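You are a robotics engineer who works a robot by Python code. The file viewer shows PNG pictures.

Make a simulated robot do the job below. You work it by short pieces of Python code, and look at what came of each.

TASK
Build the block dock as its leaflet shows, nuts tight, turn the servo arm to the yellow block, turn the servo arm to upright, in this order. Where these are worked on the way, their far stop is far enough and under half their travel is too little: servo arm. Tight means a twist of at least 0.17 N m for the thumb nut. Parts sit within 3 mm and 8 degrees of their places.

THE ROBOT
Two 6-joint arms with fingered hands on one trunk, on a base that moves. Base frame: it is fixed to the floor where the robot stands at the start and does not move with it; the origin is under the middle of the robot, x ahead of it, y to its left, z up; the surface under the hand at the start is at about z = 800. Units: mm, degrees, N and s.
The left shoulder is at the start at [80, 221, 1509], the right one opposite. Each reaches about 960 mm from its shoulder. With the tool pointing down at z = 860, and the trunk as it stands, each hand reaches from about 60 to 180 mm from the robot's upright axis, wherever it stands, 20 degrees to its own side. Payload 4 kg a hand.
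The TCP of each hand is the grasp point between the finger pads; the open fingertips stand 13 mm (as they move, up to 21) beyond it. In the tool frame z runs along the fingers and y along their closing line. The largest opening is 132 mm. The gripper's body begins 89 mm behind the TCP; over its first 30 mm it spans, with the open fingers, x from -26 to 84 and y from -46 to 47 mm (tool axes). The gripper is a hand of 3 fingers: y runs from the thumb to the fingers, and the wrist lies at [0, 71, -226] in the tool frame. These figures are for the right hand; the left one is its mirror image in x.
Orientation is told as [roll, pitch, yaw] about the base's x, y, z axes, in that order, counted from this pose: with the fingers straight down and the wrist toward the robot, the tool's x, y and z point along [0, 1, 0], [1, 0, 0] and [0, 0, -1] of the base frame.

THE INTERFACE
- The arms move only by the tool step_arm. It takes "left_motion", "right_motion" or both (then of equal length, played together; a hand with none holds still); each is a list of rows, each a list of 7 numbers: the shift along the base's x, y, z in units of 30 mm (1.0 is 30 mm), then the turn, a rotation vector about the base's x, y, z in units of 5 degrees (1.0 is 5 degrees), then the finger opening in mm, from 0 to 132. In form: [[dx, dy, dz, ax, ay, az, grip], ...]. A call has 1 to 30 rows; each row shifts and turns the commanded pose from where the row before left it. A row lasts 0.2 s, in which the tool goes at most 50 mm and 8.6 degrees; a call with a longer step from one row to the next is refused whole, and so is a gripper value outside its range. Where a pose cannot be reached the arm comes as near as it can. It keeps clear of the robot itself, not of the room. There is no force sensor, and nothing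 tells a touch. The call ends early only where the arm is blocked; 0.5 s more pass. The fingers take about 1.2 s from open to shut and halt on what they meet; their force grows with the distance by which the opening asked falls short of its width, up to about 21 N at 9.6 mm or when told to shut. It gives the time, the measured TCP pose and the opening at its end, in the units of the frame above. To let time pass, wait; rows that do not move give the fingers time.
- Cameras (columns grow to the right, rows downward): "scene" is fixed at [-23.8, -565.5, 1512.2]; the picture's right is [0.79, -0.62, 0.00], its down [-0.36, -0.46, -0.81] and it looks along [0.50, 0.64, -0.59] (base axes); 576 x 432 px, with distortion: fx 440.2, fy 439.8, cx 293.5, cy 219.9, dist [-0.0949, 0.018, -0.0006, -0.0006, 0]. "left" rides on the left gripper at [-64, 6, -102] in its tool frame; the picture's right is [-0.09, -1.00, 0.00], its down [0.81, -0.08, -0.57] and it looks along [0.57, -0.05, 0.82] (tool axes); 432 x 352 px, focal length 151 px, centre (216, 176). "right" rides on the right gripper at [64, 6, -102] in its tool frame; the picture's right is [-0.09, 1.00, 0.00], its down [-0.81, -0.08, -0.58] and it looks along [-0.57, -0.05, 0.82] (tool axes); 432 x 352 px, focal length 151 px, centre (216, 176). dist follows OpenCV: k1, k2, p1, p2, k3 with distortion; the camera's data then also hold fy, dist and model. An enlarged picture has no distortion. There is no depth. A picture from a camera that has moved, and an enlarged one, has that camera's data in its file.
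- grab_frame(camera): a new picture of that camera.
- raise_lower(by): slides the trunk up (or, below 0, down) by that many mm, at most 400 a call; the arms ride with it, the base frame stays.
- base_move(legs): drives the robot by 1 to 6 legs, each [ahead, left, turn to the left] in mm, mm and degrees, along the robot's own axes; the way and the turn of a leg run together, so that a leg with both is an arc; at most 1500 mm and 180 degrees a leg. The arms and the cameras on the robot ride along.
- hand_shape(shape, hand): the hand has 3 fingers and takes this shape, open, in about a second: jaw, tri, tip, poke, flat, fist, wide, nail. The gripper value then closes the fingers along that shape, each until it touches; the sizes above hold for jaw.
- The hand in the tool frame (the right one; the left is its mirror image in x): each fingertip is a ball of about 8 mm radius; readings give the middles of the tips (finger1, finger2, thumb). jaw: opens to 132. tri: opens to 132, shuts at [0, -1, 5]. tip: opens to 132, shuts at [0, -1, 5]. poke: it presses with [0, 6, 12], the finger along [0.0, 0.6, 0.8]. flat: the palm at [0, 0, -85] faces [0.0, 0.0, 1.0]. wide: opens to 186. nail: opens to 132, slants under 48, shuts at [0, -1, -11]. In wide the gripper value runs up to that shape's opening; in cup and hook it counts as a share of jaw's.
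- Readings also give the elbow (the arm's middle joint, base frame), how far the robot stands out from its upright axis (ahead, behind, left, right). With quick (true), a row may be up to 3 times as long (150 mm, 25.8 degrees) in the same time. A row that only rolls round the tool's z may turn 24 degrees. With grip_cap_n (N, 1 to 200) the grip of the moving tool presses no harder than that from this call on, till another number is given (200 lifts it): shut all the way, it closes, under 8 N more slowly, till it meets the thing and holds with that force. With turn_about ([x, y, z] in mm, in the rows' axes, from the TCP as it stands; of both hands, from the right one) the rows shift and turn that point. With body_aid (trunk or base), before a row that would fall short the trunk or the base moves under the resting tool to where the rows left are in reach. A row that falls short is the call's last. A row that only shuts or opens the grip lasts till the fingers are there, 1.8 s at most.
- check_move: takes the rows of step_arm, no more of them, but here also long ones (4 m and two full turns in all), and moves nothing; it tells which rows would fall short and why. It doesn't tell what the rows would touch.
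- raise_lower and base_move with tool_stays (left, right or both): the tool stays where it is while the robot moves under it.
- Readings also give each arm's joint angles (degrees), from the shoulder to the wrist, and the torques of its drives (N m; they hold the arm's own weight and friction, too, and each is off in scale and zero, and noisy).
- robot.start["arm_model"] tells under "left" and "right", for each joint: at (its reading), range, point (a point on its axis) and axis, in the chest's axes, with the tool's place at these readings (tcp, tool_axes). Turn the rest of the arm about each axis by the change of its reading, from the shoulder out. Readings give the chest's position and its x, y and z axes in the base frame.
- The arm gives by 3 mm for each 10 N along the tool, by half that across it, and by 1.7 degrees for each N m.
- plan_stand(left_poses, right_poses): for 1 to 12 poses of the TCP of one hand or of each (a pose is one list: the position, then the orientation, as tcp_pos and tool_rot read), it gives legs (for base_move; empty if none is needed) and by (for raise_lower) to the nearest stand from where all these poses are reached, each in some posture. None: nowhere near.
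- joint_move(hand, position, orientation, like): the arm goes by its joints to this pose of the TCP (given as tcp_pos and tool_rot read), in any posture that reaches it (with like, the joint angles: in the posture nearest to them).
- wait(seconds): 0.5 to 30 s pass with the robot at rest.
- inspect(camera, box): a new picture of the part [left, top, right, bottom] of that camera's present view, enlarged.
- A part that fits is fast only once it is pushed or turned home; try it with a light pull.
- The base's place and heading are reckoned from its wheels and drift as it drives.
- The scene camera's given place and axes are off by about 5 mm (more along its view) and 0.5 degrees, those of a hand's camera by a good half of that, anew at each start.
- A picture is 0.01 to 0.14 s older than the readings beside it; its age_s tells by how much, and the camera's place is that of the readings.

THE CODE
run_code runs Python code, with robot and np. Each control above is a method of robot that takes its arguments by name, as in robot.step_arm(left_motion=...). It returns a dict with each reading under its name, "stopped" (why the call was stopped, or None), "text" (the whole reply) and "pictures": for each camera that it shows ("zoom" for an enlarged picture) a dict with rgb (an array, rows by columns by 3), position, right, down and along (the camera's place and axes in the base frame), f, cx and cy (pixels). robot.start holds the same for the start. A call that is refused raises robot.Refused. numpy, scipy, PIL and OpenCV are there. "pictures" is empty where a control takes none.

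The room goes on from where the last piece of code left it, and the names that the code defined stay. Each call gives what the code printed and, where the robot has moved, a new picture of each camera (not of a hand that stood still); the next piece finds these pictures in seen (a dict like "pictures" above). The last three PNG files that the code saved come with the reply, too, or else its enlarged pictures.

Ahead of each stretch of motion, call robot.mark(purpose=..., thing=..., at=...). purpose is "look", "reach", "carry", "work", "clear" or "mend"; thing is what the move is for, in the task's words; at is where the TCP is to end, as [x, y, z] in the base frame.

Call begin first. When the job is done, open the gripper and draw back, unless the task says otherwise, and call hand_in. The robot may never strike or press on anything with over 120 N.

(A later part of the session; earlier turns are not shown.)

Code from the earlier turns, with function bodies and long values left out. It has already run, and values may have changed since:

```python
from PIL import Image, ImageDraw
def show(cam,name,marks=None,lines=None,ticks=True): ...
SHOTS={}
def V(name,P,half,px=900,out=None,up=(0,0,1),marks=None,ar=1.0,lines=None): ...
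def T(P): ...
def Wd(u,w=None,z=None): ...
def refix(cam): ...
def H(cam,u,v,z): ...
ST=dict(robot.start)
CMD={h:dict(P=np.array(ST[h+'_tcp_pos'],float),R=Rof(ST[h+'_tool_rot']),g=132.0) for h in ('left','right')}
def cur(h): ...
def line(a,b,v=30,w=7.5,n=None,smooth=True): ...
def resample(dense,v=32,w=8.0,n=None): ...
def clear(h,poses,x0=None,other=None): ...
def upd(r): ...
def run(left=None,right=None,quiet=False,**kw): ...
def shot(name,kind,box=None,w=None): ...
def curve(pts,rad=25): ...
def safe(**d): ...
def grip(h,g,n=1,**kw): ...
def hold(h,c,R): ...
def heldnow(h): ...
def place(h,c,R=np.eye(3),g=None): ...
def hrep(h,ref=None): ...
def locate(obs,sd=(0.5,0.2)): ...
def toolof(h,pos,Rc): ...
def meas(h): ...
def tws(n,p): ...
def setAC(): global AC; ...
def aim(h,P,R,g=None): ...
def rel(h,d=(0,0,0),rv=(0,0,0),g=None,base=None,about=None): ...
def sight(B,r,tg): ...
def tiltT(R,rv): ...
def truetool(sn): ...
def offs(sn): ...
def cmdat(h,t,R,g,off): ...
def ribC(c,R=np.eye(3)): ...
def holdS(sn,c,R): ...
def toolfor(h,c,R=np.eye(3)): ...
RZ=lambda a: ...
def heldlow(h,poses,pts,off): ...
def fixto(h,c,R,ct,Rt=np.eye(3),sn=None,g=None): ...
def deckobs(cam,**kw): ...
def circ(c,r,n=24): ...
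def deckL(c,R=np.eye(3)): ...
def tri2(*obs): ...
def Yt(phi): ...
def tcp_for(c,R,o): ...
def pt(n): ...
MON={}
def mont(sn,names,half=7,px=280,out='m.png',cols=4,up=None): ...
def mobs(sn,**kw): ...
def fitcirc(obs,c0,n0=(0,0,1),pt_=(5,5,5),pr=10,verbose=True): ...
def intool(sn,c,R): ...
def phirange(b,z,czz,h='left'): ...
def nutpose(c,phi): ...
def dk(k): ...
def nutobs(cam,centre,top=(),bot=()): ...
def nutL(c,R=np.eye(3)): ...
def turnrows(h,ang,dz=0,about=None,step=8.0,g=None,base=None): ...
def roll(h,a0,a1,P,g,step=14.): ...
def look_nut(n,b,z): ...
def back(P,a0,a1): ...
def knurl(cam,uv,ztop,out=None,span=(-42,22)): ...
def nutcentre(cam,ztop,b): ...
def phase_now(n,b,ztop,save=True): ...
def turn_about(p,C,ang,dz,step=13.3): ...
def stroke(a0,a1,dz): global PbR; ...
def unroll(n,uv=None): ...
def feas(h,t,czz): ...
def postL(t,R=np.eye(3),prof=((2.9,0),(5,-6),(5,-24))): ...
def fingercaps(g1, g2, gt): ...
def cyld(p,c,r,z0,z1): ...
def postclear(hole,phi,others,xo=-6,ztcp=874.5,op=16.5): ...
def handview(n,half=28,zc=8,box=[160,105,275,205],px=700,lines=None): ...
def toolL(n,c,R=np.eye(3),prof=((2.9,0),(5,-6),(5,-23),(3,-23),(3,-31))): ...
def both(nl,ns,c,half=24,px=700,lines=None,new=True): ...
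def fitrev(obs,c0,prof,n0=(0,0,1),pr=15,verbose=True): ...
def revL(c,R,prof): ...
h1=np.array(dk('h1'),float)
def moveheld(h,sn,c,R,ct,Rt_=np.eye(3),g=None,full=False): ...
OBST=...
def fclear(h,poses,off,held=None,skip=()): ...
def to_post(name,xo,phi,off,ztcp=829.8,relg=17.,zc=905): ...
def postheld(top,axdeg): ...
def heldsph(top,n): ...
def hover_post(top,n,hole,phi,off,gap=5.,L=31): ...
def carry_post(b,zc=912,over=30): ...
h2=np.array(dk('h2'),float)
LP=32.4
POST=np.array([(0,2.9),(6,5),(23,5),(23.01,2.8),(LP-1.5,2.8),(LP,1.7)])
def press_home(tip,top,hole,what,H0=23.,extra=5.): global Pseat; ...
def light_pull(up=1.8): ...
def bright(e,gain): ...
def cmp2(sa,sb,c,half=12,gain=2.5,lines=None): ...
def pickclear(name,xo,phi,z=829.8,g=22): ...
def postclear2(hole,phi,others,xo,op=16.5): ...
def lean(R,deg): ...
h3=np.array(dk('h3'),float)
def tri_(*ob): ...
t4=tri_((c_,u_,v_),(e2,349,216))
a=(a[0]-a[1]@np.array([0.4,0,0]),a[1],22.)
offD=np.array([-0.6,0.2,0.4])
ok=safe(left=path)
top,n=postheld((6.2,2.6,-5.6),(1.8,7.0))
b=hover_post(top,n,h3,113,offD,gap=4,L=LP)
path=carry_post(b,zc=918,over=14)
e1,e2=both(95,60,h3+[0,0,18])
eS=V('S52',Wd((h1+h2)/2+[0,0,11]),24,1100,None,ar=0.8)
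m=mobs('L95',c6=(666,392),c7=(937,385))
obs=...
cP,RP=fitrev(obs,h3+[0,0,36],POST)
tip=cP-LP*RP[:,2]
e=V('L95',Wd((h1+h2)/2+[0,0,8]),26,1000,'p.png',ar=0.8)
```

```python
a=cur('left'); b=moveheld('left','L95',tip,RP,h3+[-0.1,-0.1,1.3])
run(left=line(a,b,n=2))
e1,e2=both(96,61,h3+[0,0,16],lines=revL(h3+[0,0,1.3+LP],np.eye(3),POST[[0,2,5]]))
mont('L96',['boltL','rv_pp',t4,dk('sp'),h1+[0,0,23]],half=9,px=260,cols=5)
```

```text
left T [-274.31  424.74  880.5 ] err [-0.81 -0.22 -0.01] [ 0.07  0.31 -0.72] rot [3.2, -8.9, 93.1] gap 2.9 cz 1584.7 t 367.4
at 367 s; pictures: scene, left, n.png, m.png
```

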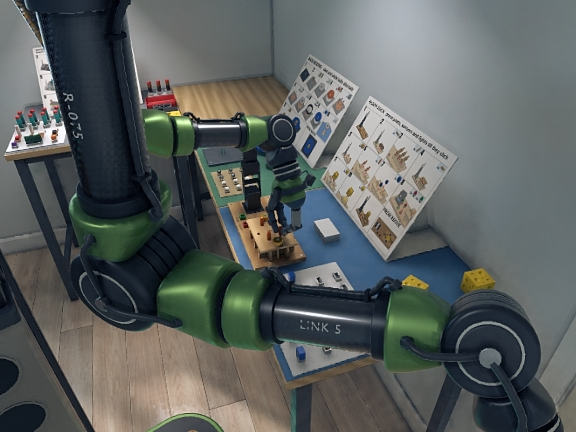

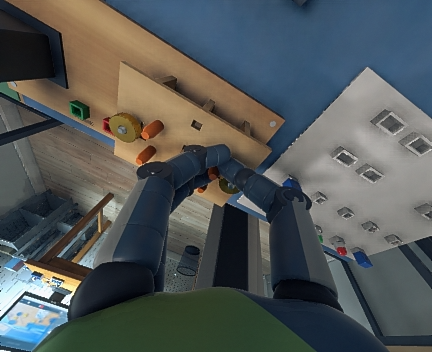

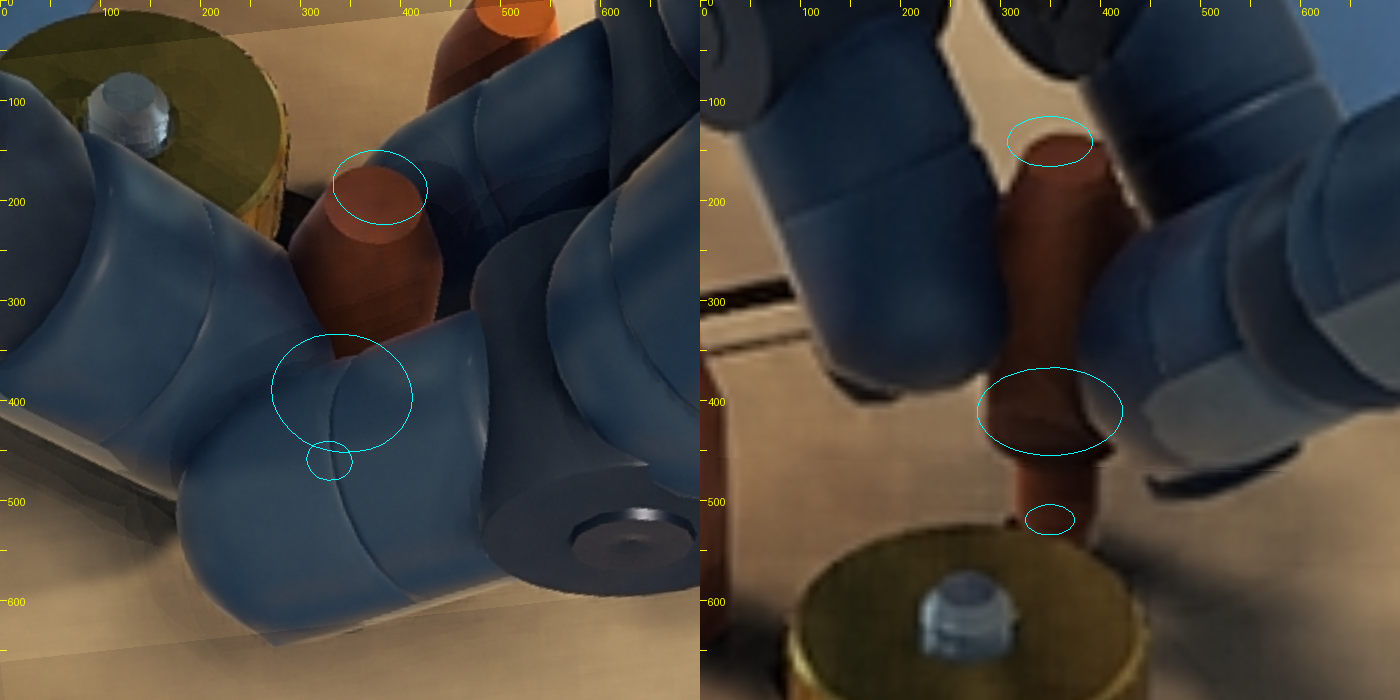

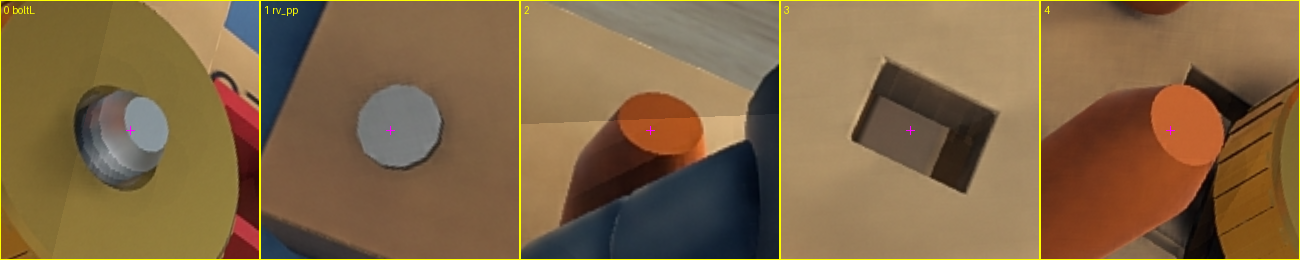

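```python
locate(mobs('L96',c0=(146,124),c1=(400,126),c2=(661,123),c3=(926,125),c4=(1188,124)),sd=(1.5,0.2)); o96=offs('L96')
obs=[(e1,374,204,0),(e2,366,159,0),(e1,442,272,(3,23)),(e1,436,310,(6,23)),(e1,290,250,(3,10)),(e2,316,490,(23.1,30)),(e2,398,490,(23.1,30)),(e2,287,400,(6,23)),(e2,358,468,(22,23))]
cP,RP=fitrev(obs,h3+[0,0,33],POST); intool('L96',cP,RP); tip=cP-LP*RP[:,2]; print('tip-hole',(tip-h3).round(2))
```

```text
located L96 [ 1.01 -0.46  0.44 -0.01 -0.05  0.14] res [0.05, 0.04, 0.11, 0.08, 0.12]
L96 true TCP [-273.63  425.19  879.75] off [-0.14  0.22 -0.76] rot off [ 0.06  0.26 -0.86]
top [-273.64  419.88  887.05] tilt [-1.6  1.2] tip [-274.33  419.    854.67] sd [0.09 0.15 0.16 0.49 0.81] rms 0.76
in tool [ 5.3   3.09 -6.62] axis [2.2 7.2]
tip-hole [-0.04  0.39 -0.03]
at 367 s; pictures: none, as the robot has not moved
```

```python
a=cur('left'); b=moveheld('left','L96',tip,RP,h3+[-0.05,0,-2.0])
Pseat=b[0]-[0,0,LP-23-2.0]; robot.mark(purpose='work',thing='fourth orange post',at=Pseat.round(0).tolist())
path=[b]+[(b[0]+(Pseat-b[0])*f,b[1],0.) for f in (0.5,1.0)]+[(Pseat-[0,0,5*f],b[1],0.) for f in (0.55,1)]
run(left=path); print(ST['left_fingertips'],ST['left_joint torques'])
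e1,e2=both(97,62,h3+[0,0,14],lines=revL(h3+[0,0,23],np.eye(3),POST[[0,2]]))
mont('L97',['boltL','boltR',t4,dk('sp'),h1+[0,0,23],h3+[0,0,23]],half=7,px=260,cols=6)
```

```text
left T [-272.95  426.69  869.11] err [1.09 2.8  2.8 ] [-0.06  0.12 -0.7 ] rot [2.4, -7.1, 93.0] gap 0.0 cz 1584.9 t 369.0
[[-12.1, -6.2, 0.2], [11.6, -3.9, -1.1], [0.0, -3.1, 0.4]] [1.03, 11.3, 0.4, 6.47, -0.94, 0.52, -0.59]
at 369 s; pictures: scene, left, n.png, m.png
```

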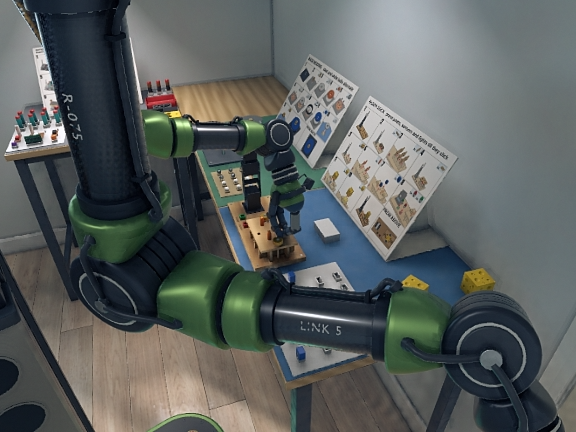

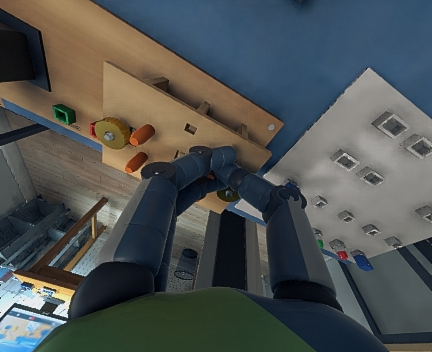

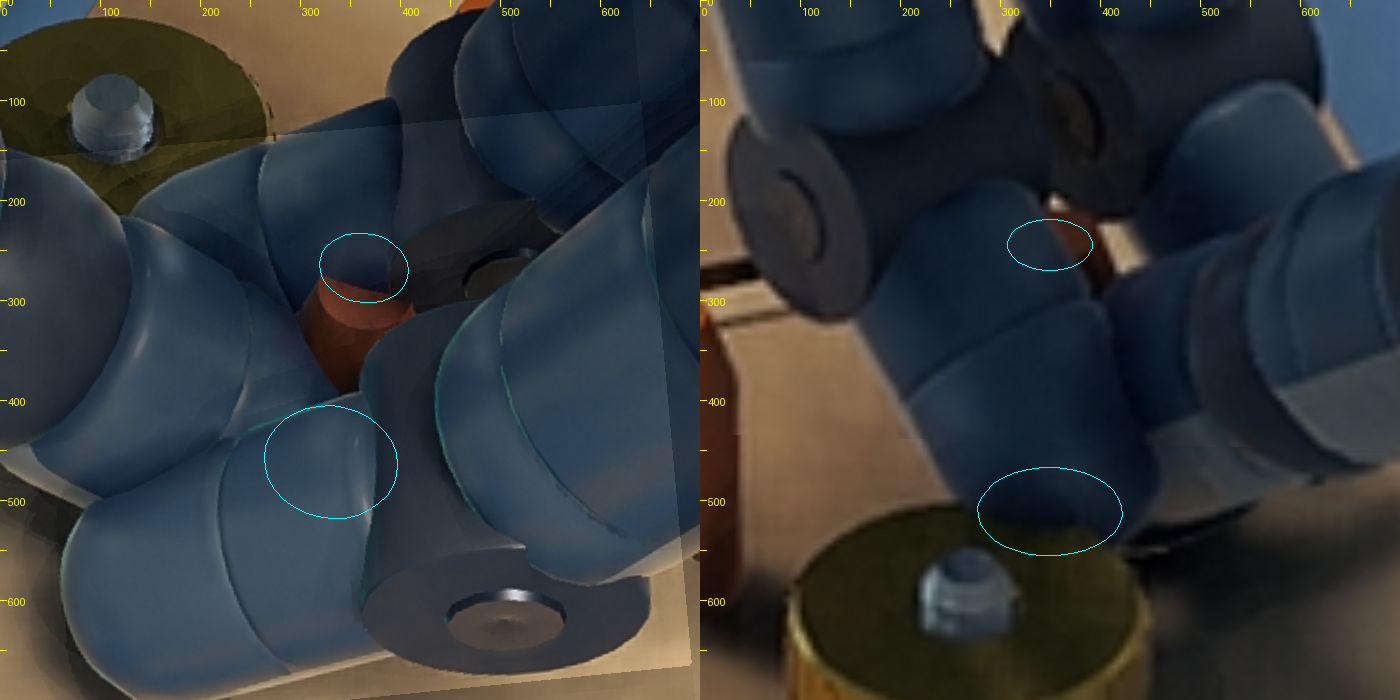

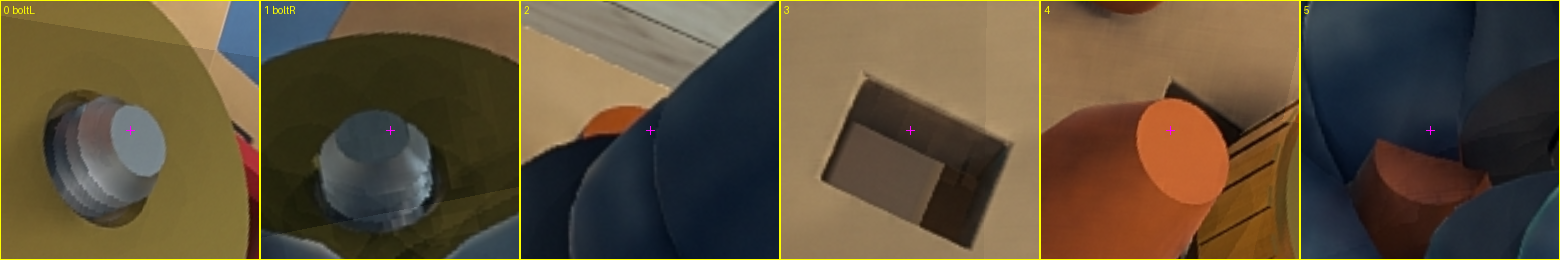

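```python
a=cur('left'); OBST['P_h3']=(h3,5,855,879)
robot.mark(purpose='mend',thing='fourth orange post',at=Wd(h3+[0,0,48]).round(0).tolist())
run(left=[(Pseat-[0,0,2.5],a[1],8.),(Pseat-[0,0,2],a[1],19.),(Pseat+[0,0,1.5],a[1],19.)]); print(ST['left_fingertips'])
e1,e2=both(98,63,h3+[0,0,14],lines=revL(h3+[0,0,23],np.eye(3),POST[[0,2]]))
```

```text
left T [-274.7   423.81  873.52] err [-0.65 -0.09  0.71] [-0.11 -0.04 -0.71] rot [2.4, -7.0, 93.0] gap 19.3 cz 1583.6 t 370.6
[[-11.6, 16.3, 4.9], [11.4, 17.8, 4.9], [-0.6, -19.2, 4.2]]
at 371 s; pictures: scene, left, n.png
```

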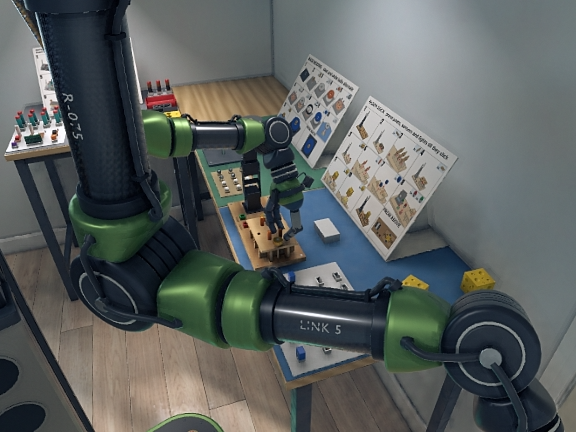

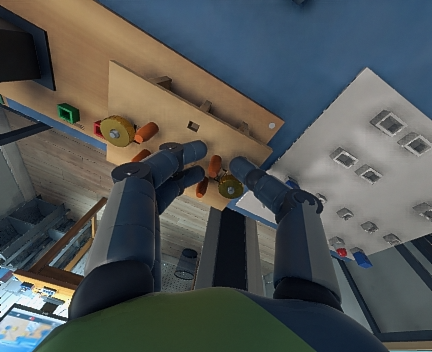

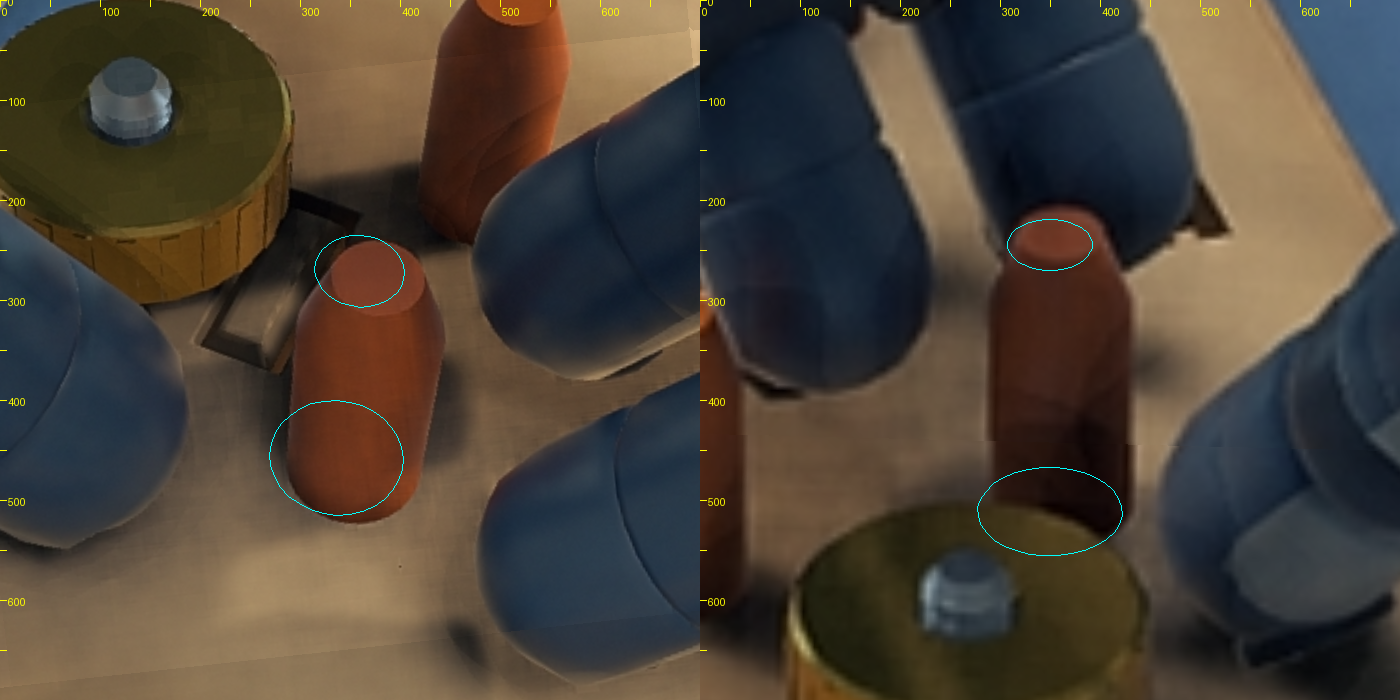

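```python
mont('L98',['boltL','boltR',t4,dk('sp'),h1+[0,0,23],h3+[0,0,23]],half=7,px=260,cols=6,out='m0.png'); MON98=MON['L98']; e198,e298=e1,e2
a=cur('left'); R=Yt(113); offD=np.array([-0.3,-0.1,0.2])
b=cmdat('left',h3+[0,0.5,47.5]-T(R@np.array([0,1.5,0])),R,19,offD)
m=(a[0]+[0,0,17],a[1],19.)
path=resample(curve([a,m,b],[8]),n=5); fclear('left',[a]+path,offD)
run(left=path,quiet=True)
r=upd(robot.hand_shape(shape='poke',hand='left')); print(r['text']); CMD['left']['g']=float(r['left_finger_gap'])
e1,e2=both(99,64,h3+[0,0,34],half=34)
```

```text
finger clearance (4.7, 'P_h3', 1)
clock: 373.6
left_tcp_pos: [484.2, 119.3, 902.4]
left_tool_rot: [0.0, -0.2, 93.3]
left_finger_gap: 0.0
left_shape: poke
left_fingertips: [[-11.8, 13.3, -20.4], [12.4, 12.8, -21.5], [0.4, 25.8, -12.5]]
left_joint angles: [-4.2, 4.4, 0.0, 77.7, 40.3, -79.0, 90.5]
left_joint torques: [0.1, 12.27, 0.45, 8.03, 0.3, 0.02, -0.39]
left_elbow: [143.9, 217.4, 1215.3]
right_tcp_pos: [271.2, -592.5, 1023.4]
right_tool_rot: [-18.5, 3.5, 61.9]
right_finger_gap: 17.8
right_shape: jaw
right_fingertips: [[12.2, 16.7, 4.9], [-12.3, 16.9, 4.7], [0.5, -18.2, 3.8]]
right_joint angles: [58.0, -10.6, 0.0, 111.0, -31.3, -65.2, -109.4]
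right_joint torques: [0.0, 4.95, 1.78, 8.33, -0.49, 0.44, -0.12]
right_elbow: [61.4, -194.9, 1209.0]
trunk travel left (down, up): [-837.0, 3.0]
robot x, y, heading: [0.0, 0.4, -0.2]
stands out: [574.0, 290.0, 297.0, 644.0]
chest position: [1.9, -0.1, 1583.6]
chest axes: [[1.0, 0.0, -0.0014], [0.0, 1.0, 0.0005], [0.0014, -0.0005, 1.0]]
at 374 s; pictures: scene, left, m0.png, n.png
```

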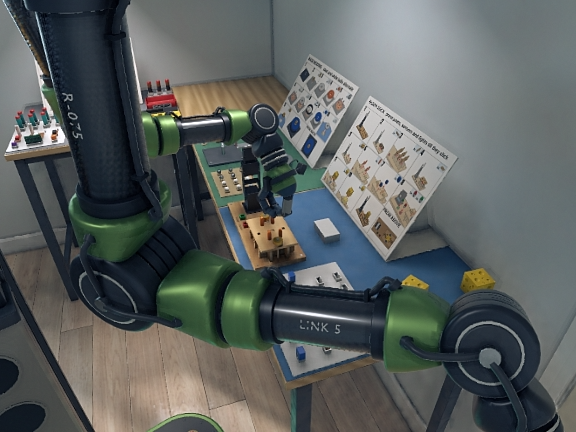

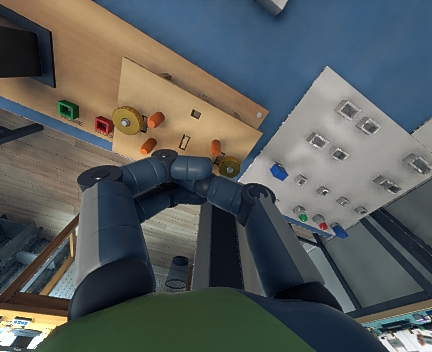

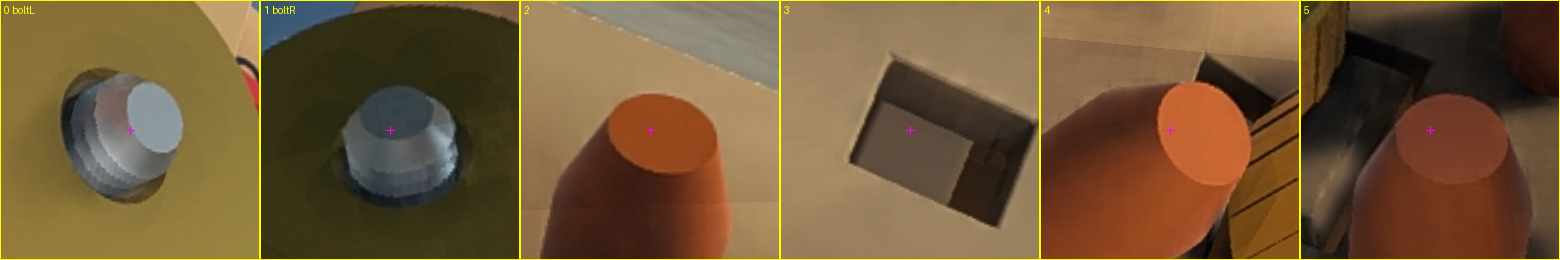

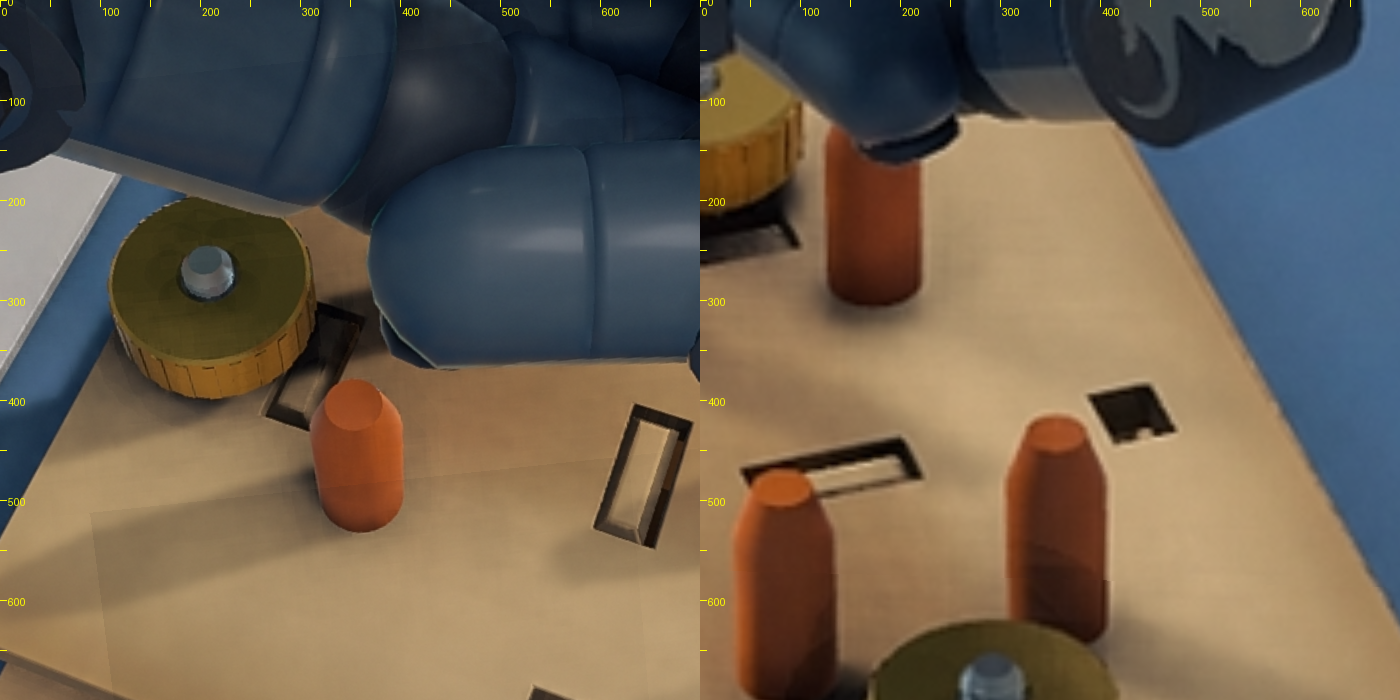

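```python
shot('S65','scene',[240,150,325,245]); P,Rt=truetool('L99')
tips=np.array(ST['left_fingertips'])
marks=[Wd(circ(T(P+Rt@t),1.0)) for t in list(tips)+[np.array([0,6,12.]),np.zeros(3)]]
show(bright(V('S65',P+Rt@[0,5,-15],60,900,None),1.8),'n.png',lines=marks)
show(bright(V('L99',P+Rt@[0,5,-15],60,900,None,up=Rt[:,0]),1.5),'p.png',lines=marks)
print(robot.grab_frame(camera='left')['text'])
```

```text
taken
at 374 s; pictures: n.png, p.png
```

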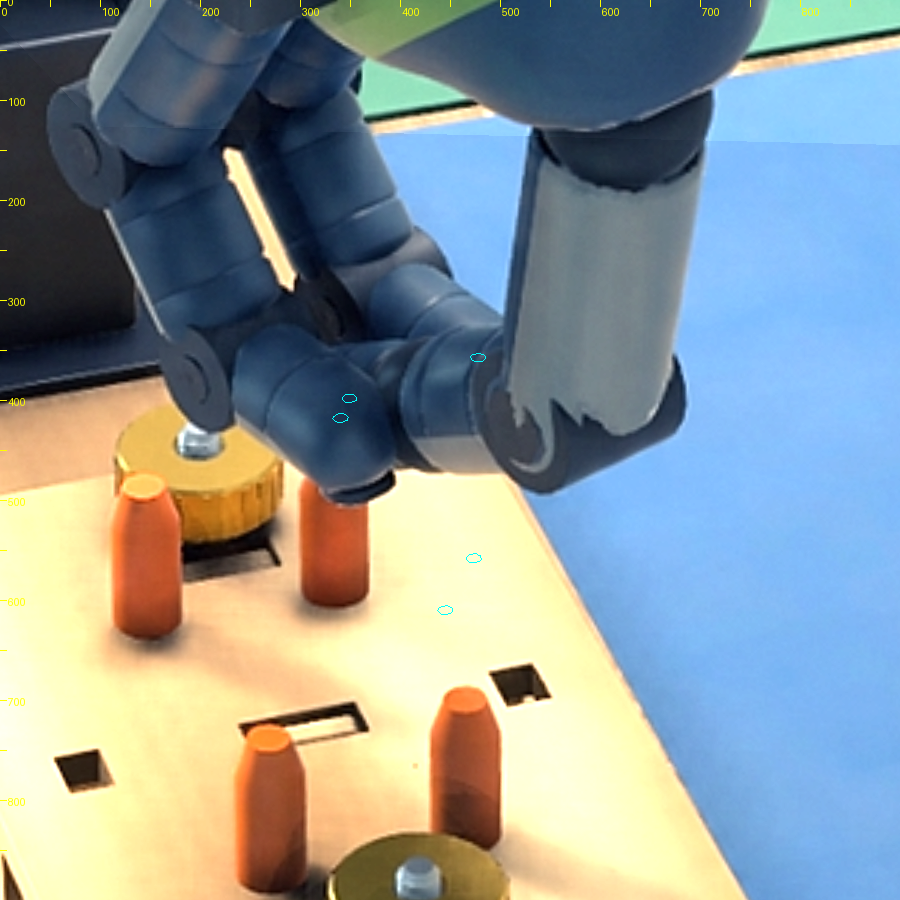

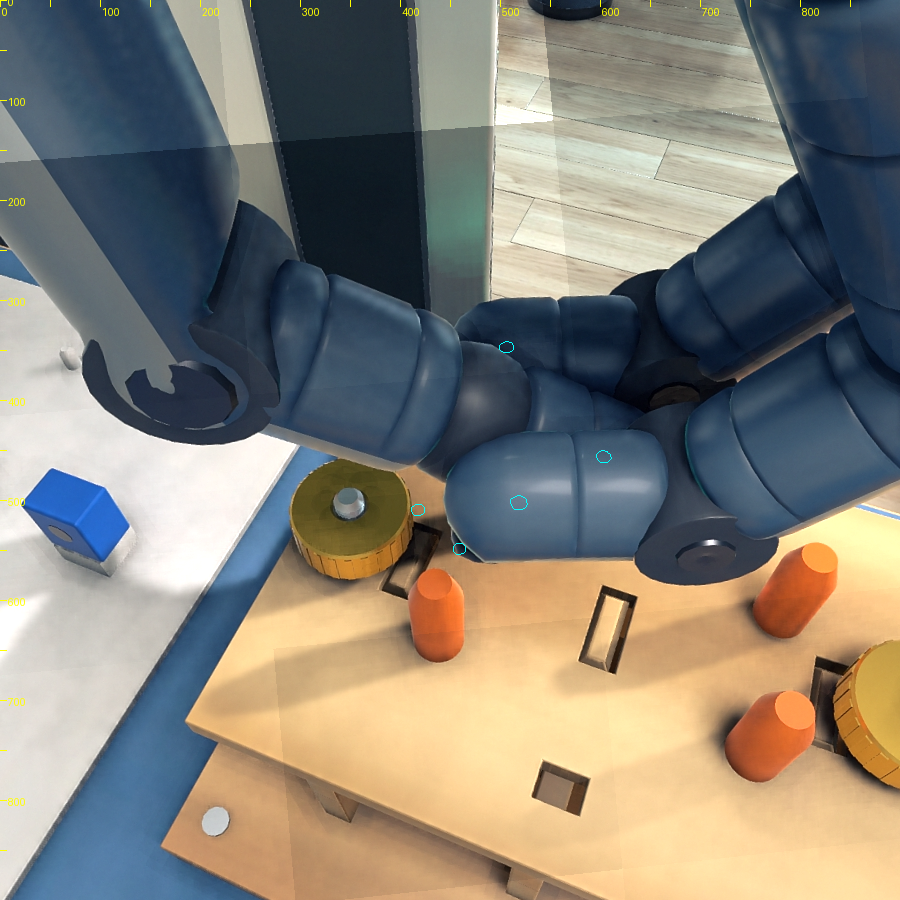

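```python
a=cur('left'); r=run(left=[(a[0],a[1],132.)]); print(ST['left_fingertips'],ST['left_shape'])
e1,e2=both(100,66,h3+[0,0,38],half=40)
```

```text
left T [-273.04  420.02  902.64] err [-0.43  0.22  0.64] [ 0.05  0.14 -0.61] rot [0.0, -0.2, 93.3] gap 0.0 cz 1583.6 t 374.1
[[-12.0, 12.8, -22.0], [11.3, 13.1, -21.6], [0.8, 26.7, -13.5]] poke
at 374 s; pictures: scene, n.png
```

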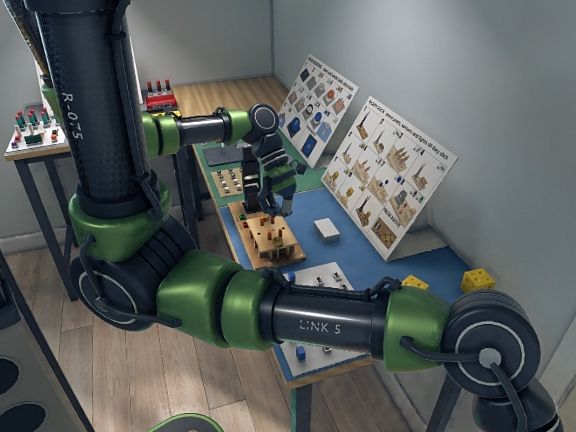

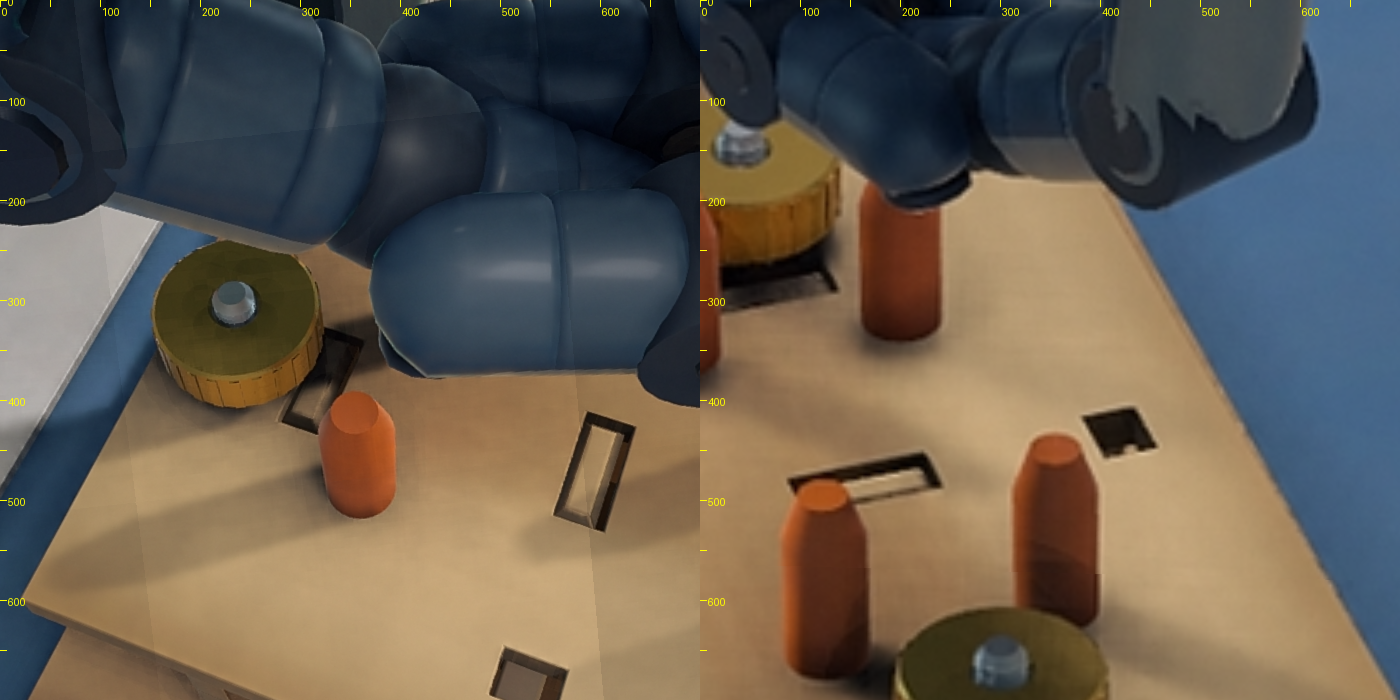

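```python
MON['L98']=MON98
locate(mobs('L98',c0=(154,117),c1=(397,111),c2=(663,133),c3=(943,140),c4=(1205,133)),sd=(1.5,0.2))
t3=tri_(mobs('L98',c5=(1452,139))[0][:3],(e298,359,234)); print('seat would be',h3+[0,0,23])
mont('L100',['boltL','boltR','rv_pp',dk('sp'),h1+[0,0,23],h3+[0,0,23],h2+[0,0,23],'sockR','sockG',dk('sm')],half=8,px=260,cols=5)
```

```text
located L98 [ 2.21  0.2   1.53  0.04 -0.58  0.52] res [0.54, 0.97, 0.41, 0.36, 0.28]
[-274.72  419.41  878.12] [0.02, 0.02]
seat would be [-274.28803965  418.61144657  877.7       ]
at 374 s; pictures: m.png
```

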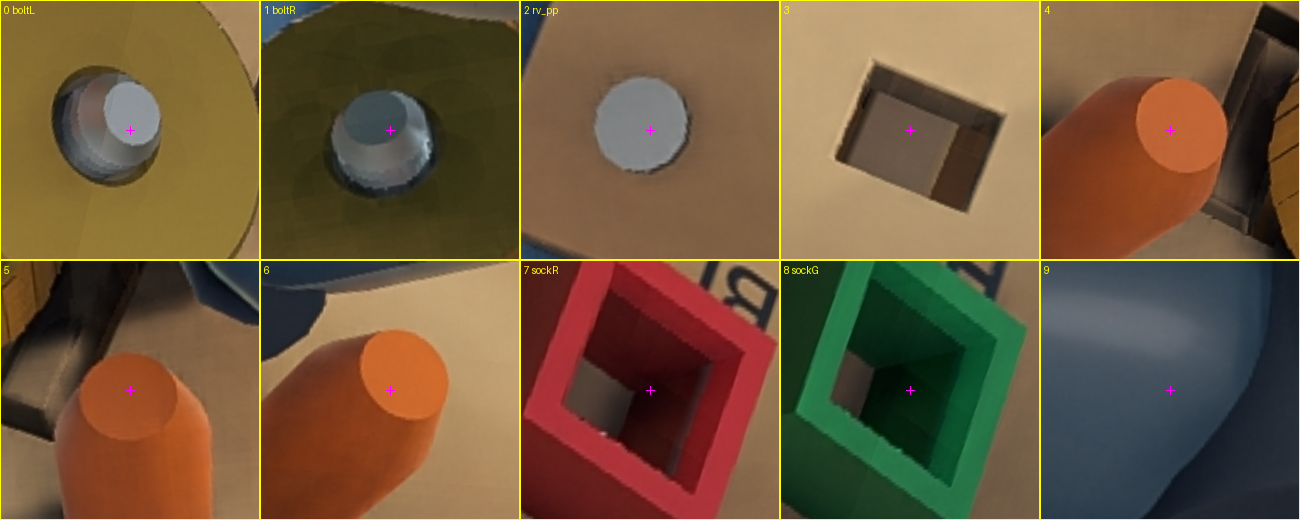

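```python
locate(mobs('L100',c0=(132,113),c1=(377,117),c2=(642,124)),sd=(1.5,0.15)); o100=offs('L100')
m=mobs('L100',c3=(920,137),c4=(1181,126),c5=(129,396),c6=(404,375))
print('sp',(H(refix(m[0][0]),m[0][1],m[0][2],dk('sp')[2])-np.array(dk('sp'))).round(2))
im=Image.new('RGB',(1400,350)); SV=[]
for i,c in enumerate((h1+[0,0,23],h3+[0,0,23],h2+[0,0,23],t4)):
    e=V('S65',Wd(c),8,350,None); SV.append(e); im.paste(show(e,None),(350*i,0))
im.save('n.png')
```

```text
located L100 [-0.51 -1.    0.44 -0.02 -0.02  0.2 ] res [0.03, 0.08, 0.1]
L100 true TCP [-273.76  420.23  901.73] off [-1.15  0.43 -0.27] rot off [ 0.08  0.04 -0.79]
sp [-1.31  0.74  0.  ]
at 374 s; pictures: n.png
```

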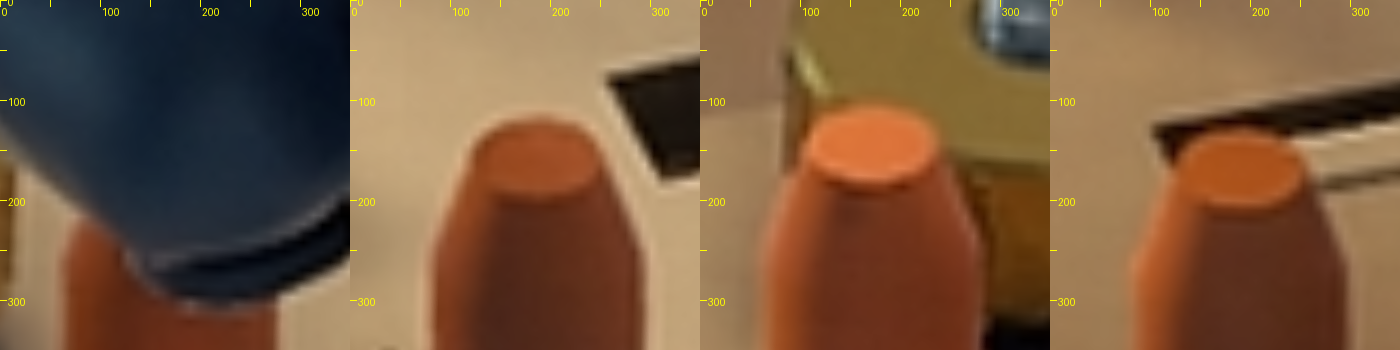

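```python
print('h3'); t3=tri_(m[2][:3],(SV[1],537-350,158))
print('h2'); t2=tri_(m[3][:3],(SV[2],872-700,144))
print('h1',H(refix(m[1][0]),m[1][1],m[1][2],877.57).round(2))
print('h4',H(SV[3],1241-1050,170,877.78).round(2), t4)
```

```text
h3
[-275.3   419.58  877.7 ] [0.08, 0.08]
h2
[-335.47  390.79  878.69] [0.15, 0.15]
h1 [-335.65  418.92  877.57]
h4 [-274.67  391.47  877.78] [-274.50269586  390.66098798  877.77736056]
at 374 s; pictures: none, as the robot has not moved
```

```python
a=cur('left'); R=Yt(113)
b=cmdat('left',t2+[0,0,0.5]-T(R@np.array([0.6,18,0])),R,132,np.array([-0.9,0.3,-0.1]))
m_=(np.r_[(a[0]*0.25+b[0]*0.75)[:2],894],R,132.)
path=resample(curve([a,m_,b],[14]),n=5); clear('left',[(p[0],p[1],20) for p in path])
robot.mark(purpose='mend',thing='second orange post',at=(b[0]-[0,0,6]).round(0).tolist())
run(left=path); print(ST['left_fingertips'])
shot('L101','left'); shot('S67','scene',[225,175,320,270])
P,Rt=truetool('L101'); tips=np.array(ST['left_fingertips'])
e1,e2=both(101,67,t2+[0,0,4],half=26,new=False,lines=revL(t2,np.eye(3),POST[[0,2]])+[Wd(circ(T(P+Rt@tips[2]),1))])
mont('L101',['boltL','boltR','rv_mp',dk('sp'),h1+[0,0,23],t3,'sockR','sockG'],half=10,px=260,cols=4)
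```

```text
left 5 rows {'servo': 30, 'leaf': 222, 'low': 865, 'arm': 310} end q [  3.   5.  73.  41. -80.  83.]  []
left T [-318.52  397.95  879.2 ] err [-0.29 -0.13 -0.08] [ 0.04  0.04 -0.65] rot [0.0, -0.1, 93.3] gap 0.0 cz 1583.6 t 375.7
[[-12.0, 12.8, -22.0], [11.3, 13.1, -21.6], [0.8, 26.7, -13.5]]
at 376 s; pictures: scene, left, n.png, m.png
```

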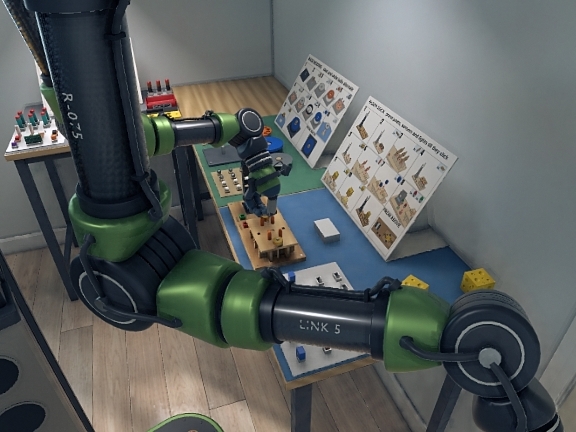

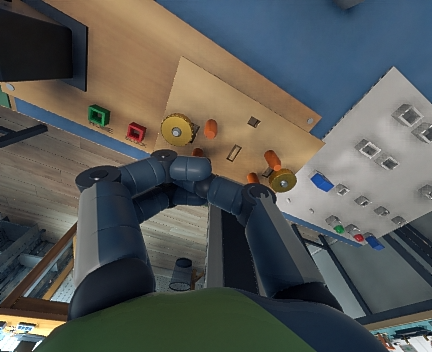

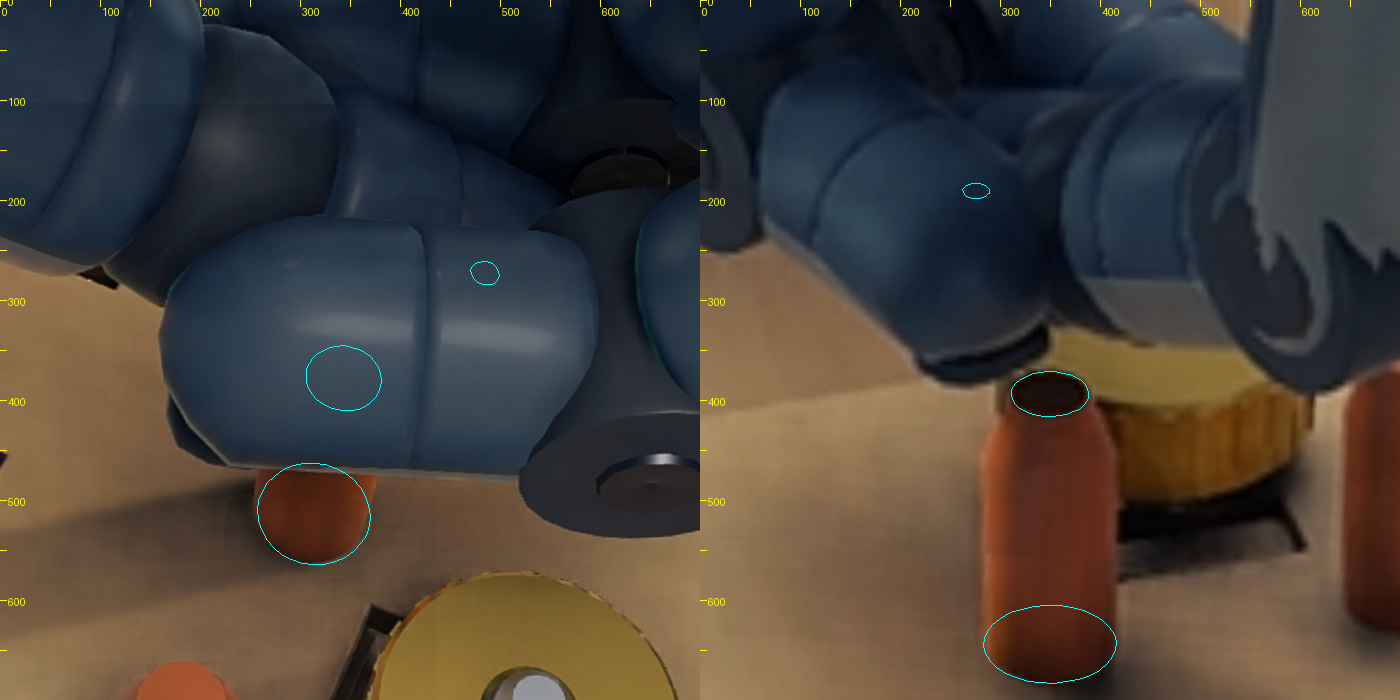

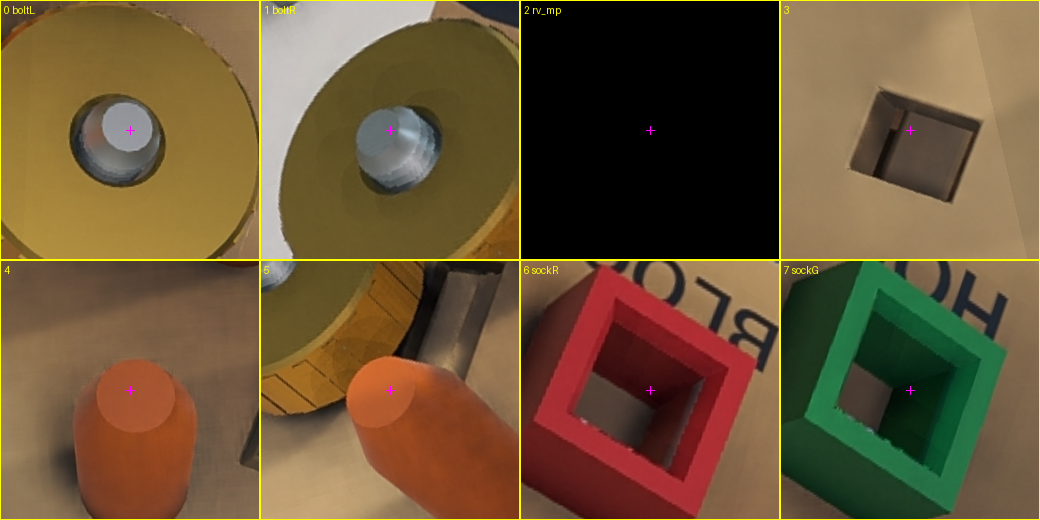

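```python
a=cur('left'); Ptop=a[0].copy()
run(left=[(a[0]-[0,0,d],a[1],132.) for d in (4,7.5,10,12)]); print(ST['left_fingertips'],ST['left_joint torques'])
shot('L102','left'); shot('S68','scene',[225,175,320,270])
P,Rt=truetool('L102'); tips=np.array(ST['left_fingertips'])
e1,e2=both(102,68,t2+[0,0,-6],half=26,new=False,lines=revL(t2-[0,0,1.05],np.eye(3),POST[[0,2]]))
```

```text
left T [-320.9   397.98  871.59] err [-2.66 -0.1   4.3 ] [ 0.08  0.37 -0.47] rot [-0.1, -0.3, 93.4] gap 0.0 cz 1584.3 t 376.9
[[-12.0, 12.8, -22.0], [11.3, 13.1, -21.6], [0.8, 26.7, -13.5]] [-1.17, 11.5, 0.7, 5.63, 0.18, 0.57, -0.59]
at 377 s; pictures: scene, left, n.png
```

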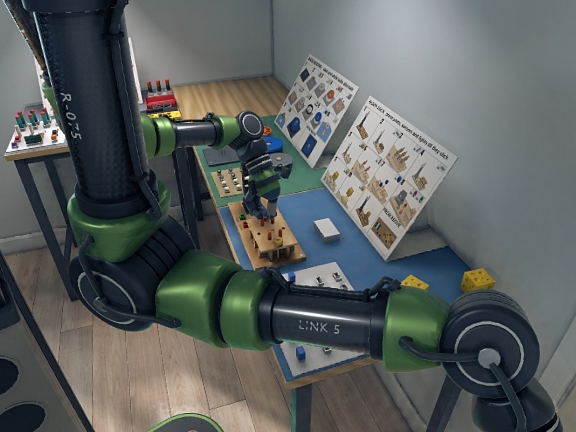

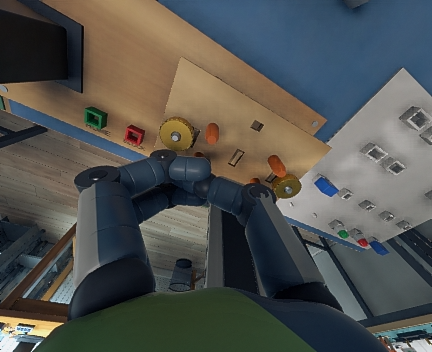

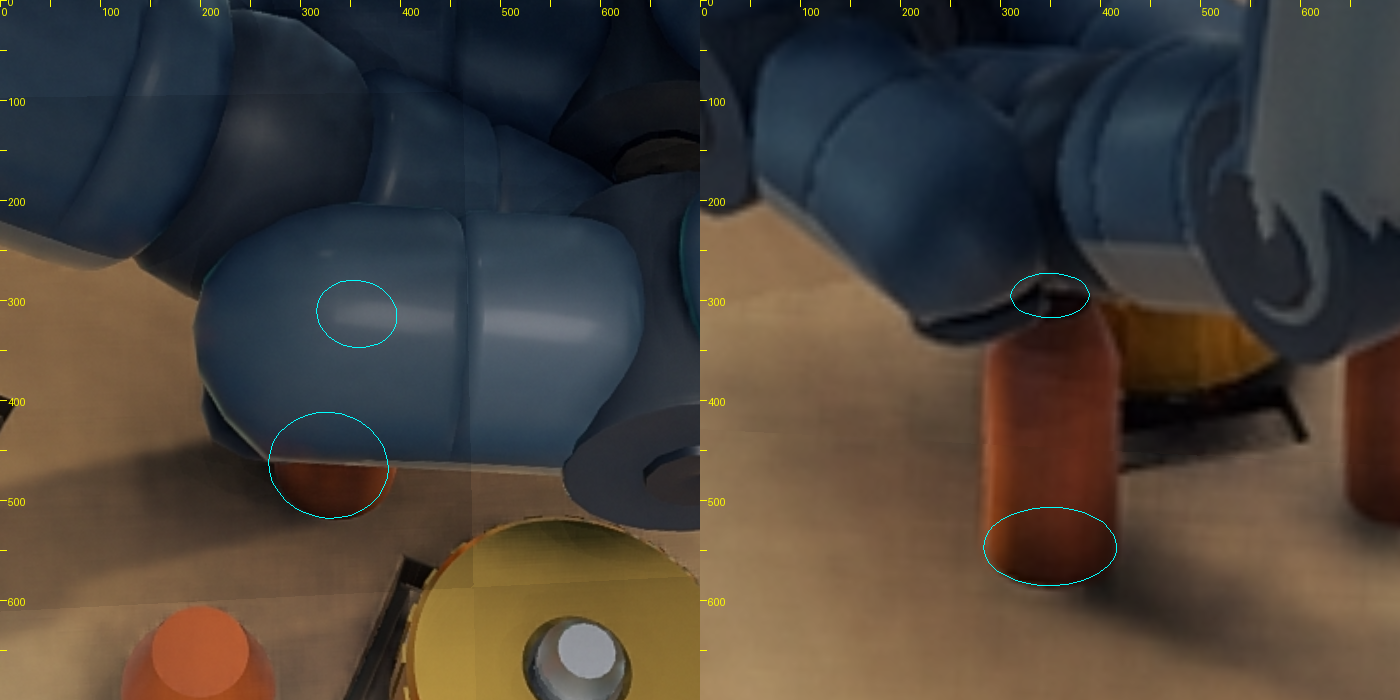

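```python
print([k for k in SHOTS])
e=V('L73',Wd([-470,395,850]),75,800,None,up=(0,0,1)); e_b=V('L101',Wd([-470,395,850]),75,800,None)
e_c=V('L61',Wd([-470,395,850]),75,800,None) if False else V('L79',Wd([-480,400,900]),120,800,None)
e_d=V('L87',Wd([-480,400,900]),130,800,None)
im=Image.new('RGB',(1600,1600))
for i,x in enumerate((e,e_b,e_c,e_d)): im.paste(show(bright(x,1.8),None),(800*(i%2),800*(i//2)))
im.save('n.png')
```

```text
['S0', 'L0', 'R0', 'S1', 'R1', 'L1', 'R2', 'R3', 'S2', 'R4', 'S3', 'R5', 'S4', 'R6', 'S5', 'S6', 'R7', 'S7', 'R8', 'S8', 'R9', 'S9', 'R10', 'S10', 'R11', 'S11', 'R12', 'S12', 'S13', 'L2', 'S14', 'L3', 'L4', 'S15', 'L5', 'S16', 'S17', 'S18', 'L6', 'L7', 'L8', 'L9', 'S19', 'S20', 'S21', 'L10', 'L11', 'L12', 'L13', 'S22', 'S23', 'L14', 'S24', 'L15', 'L16', 'S25', 'L17', 'L18', 'L19', 'S26', 'L20', 'S27', 'L21', 'S28', 'L22', 'S29', 'L23', 'L24', 'L25', 'S30', 'L26', 'S31', 'L27', 'S32', 'L28', 'S33', 'L29', 'S34', 'L30', 'S35', 'L31', 'S36', 'L32', 'S37', 'L33', 'S133', 'L34', 'S134', 'L35', 'S135', 'L36', 'S136', 'L37', 'L38', 'L39', 'L40', 'L41', 'S141', 'L42', 'L43', 'L44', 'L45', 'L46', 'S146', 'L47', 'L48', 'L49', 'L50', 'L51', 'L52', 'S38', 'L53', 'S39', 'L54', 'S40', 'L55', 'S155', 'L56', 'S156', 'L57', 'S157', 'L58', 'S158', 'L59', 'S159', 'L60', 'L61', 'L62', 'L63', 'L64', 'S164', 'S41', 'L65', 'L66', 'L67', 'L68', 'L69', 'L70', 'L71', 'L72', 'S42', 'L73', 'S43', 'L74', 'S44', 'L75', 'S45', 'L76', 'S46', 'L77', 'S47', 'L78', 'L79', 'S48', 'L80', 'S49', 'L81', 'S50', 'L82', 'S51', 'L83', 'L84', 'S52', 'L85', 'L86', 'L87', 'S53', 'L88', 'S54', 'L89', 'S55', 'L90', 'S56', 'S57', 'L91', 'S58', 'L92', 'L93', 'S59', 'L94', 'L95', 'S60', 'L96', 'S61', 'L97', 'S62', 'L98', 'S63', 'L99', 'S64', 'S65', 'L100', 'S66', 'L101', 'S67', 'L102', 'S68']
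at 377 s; pictures: n.png
```

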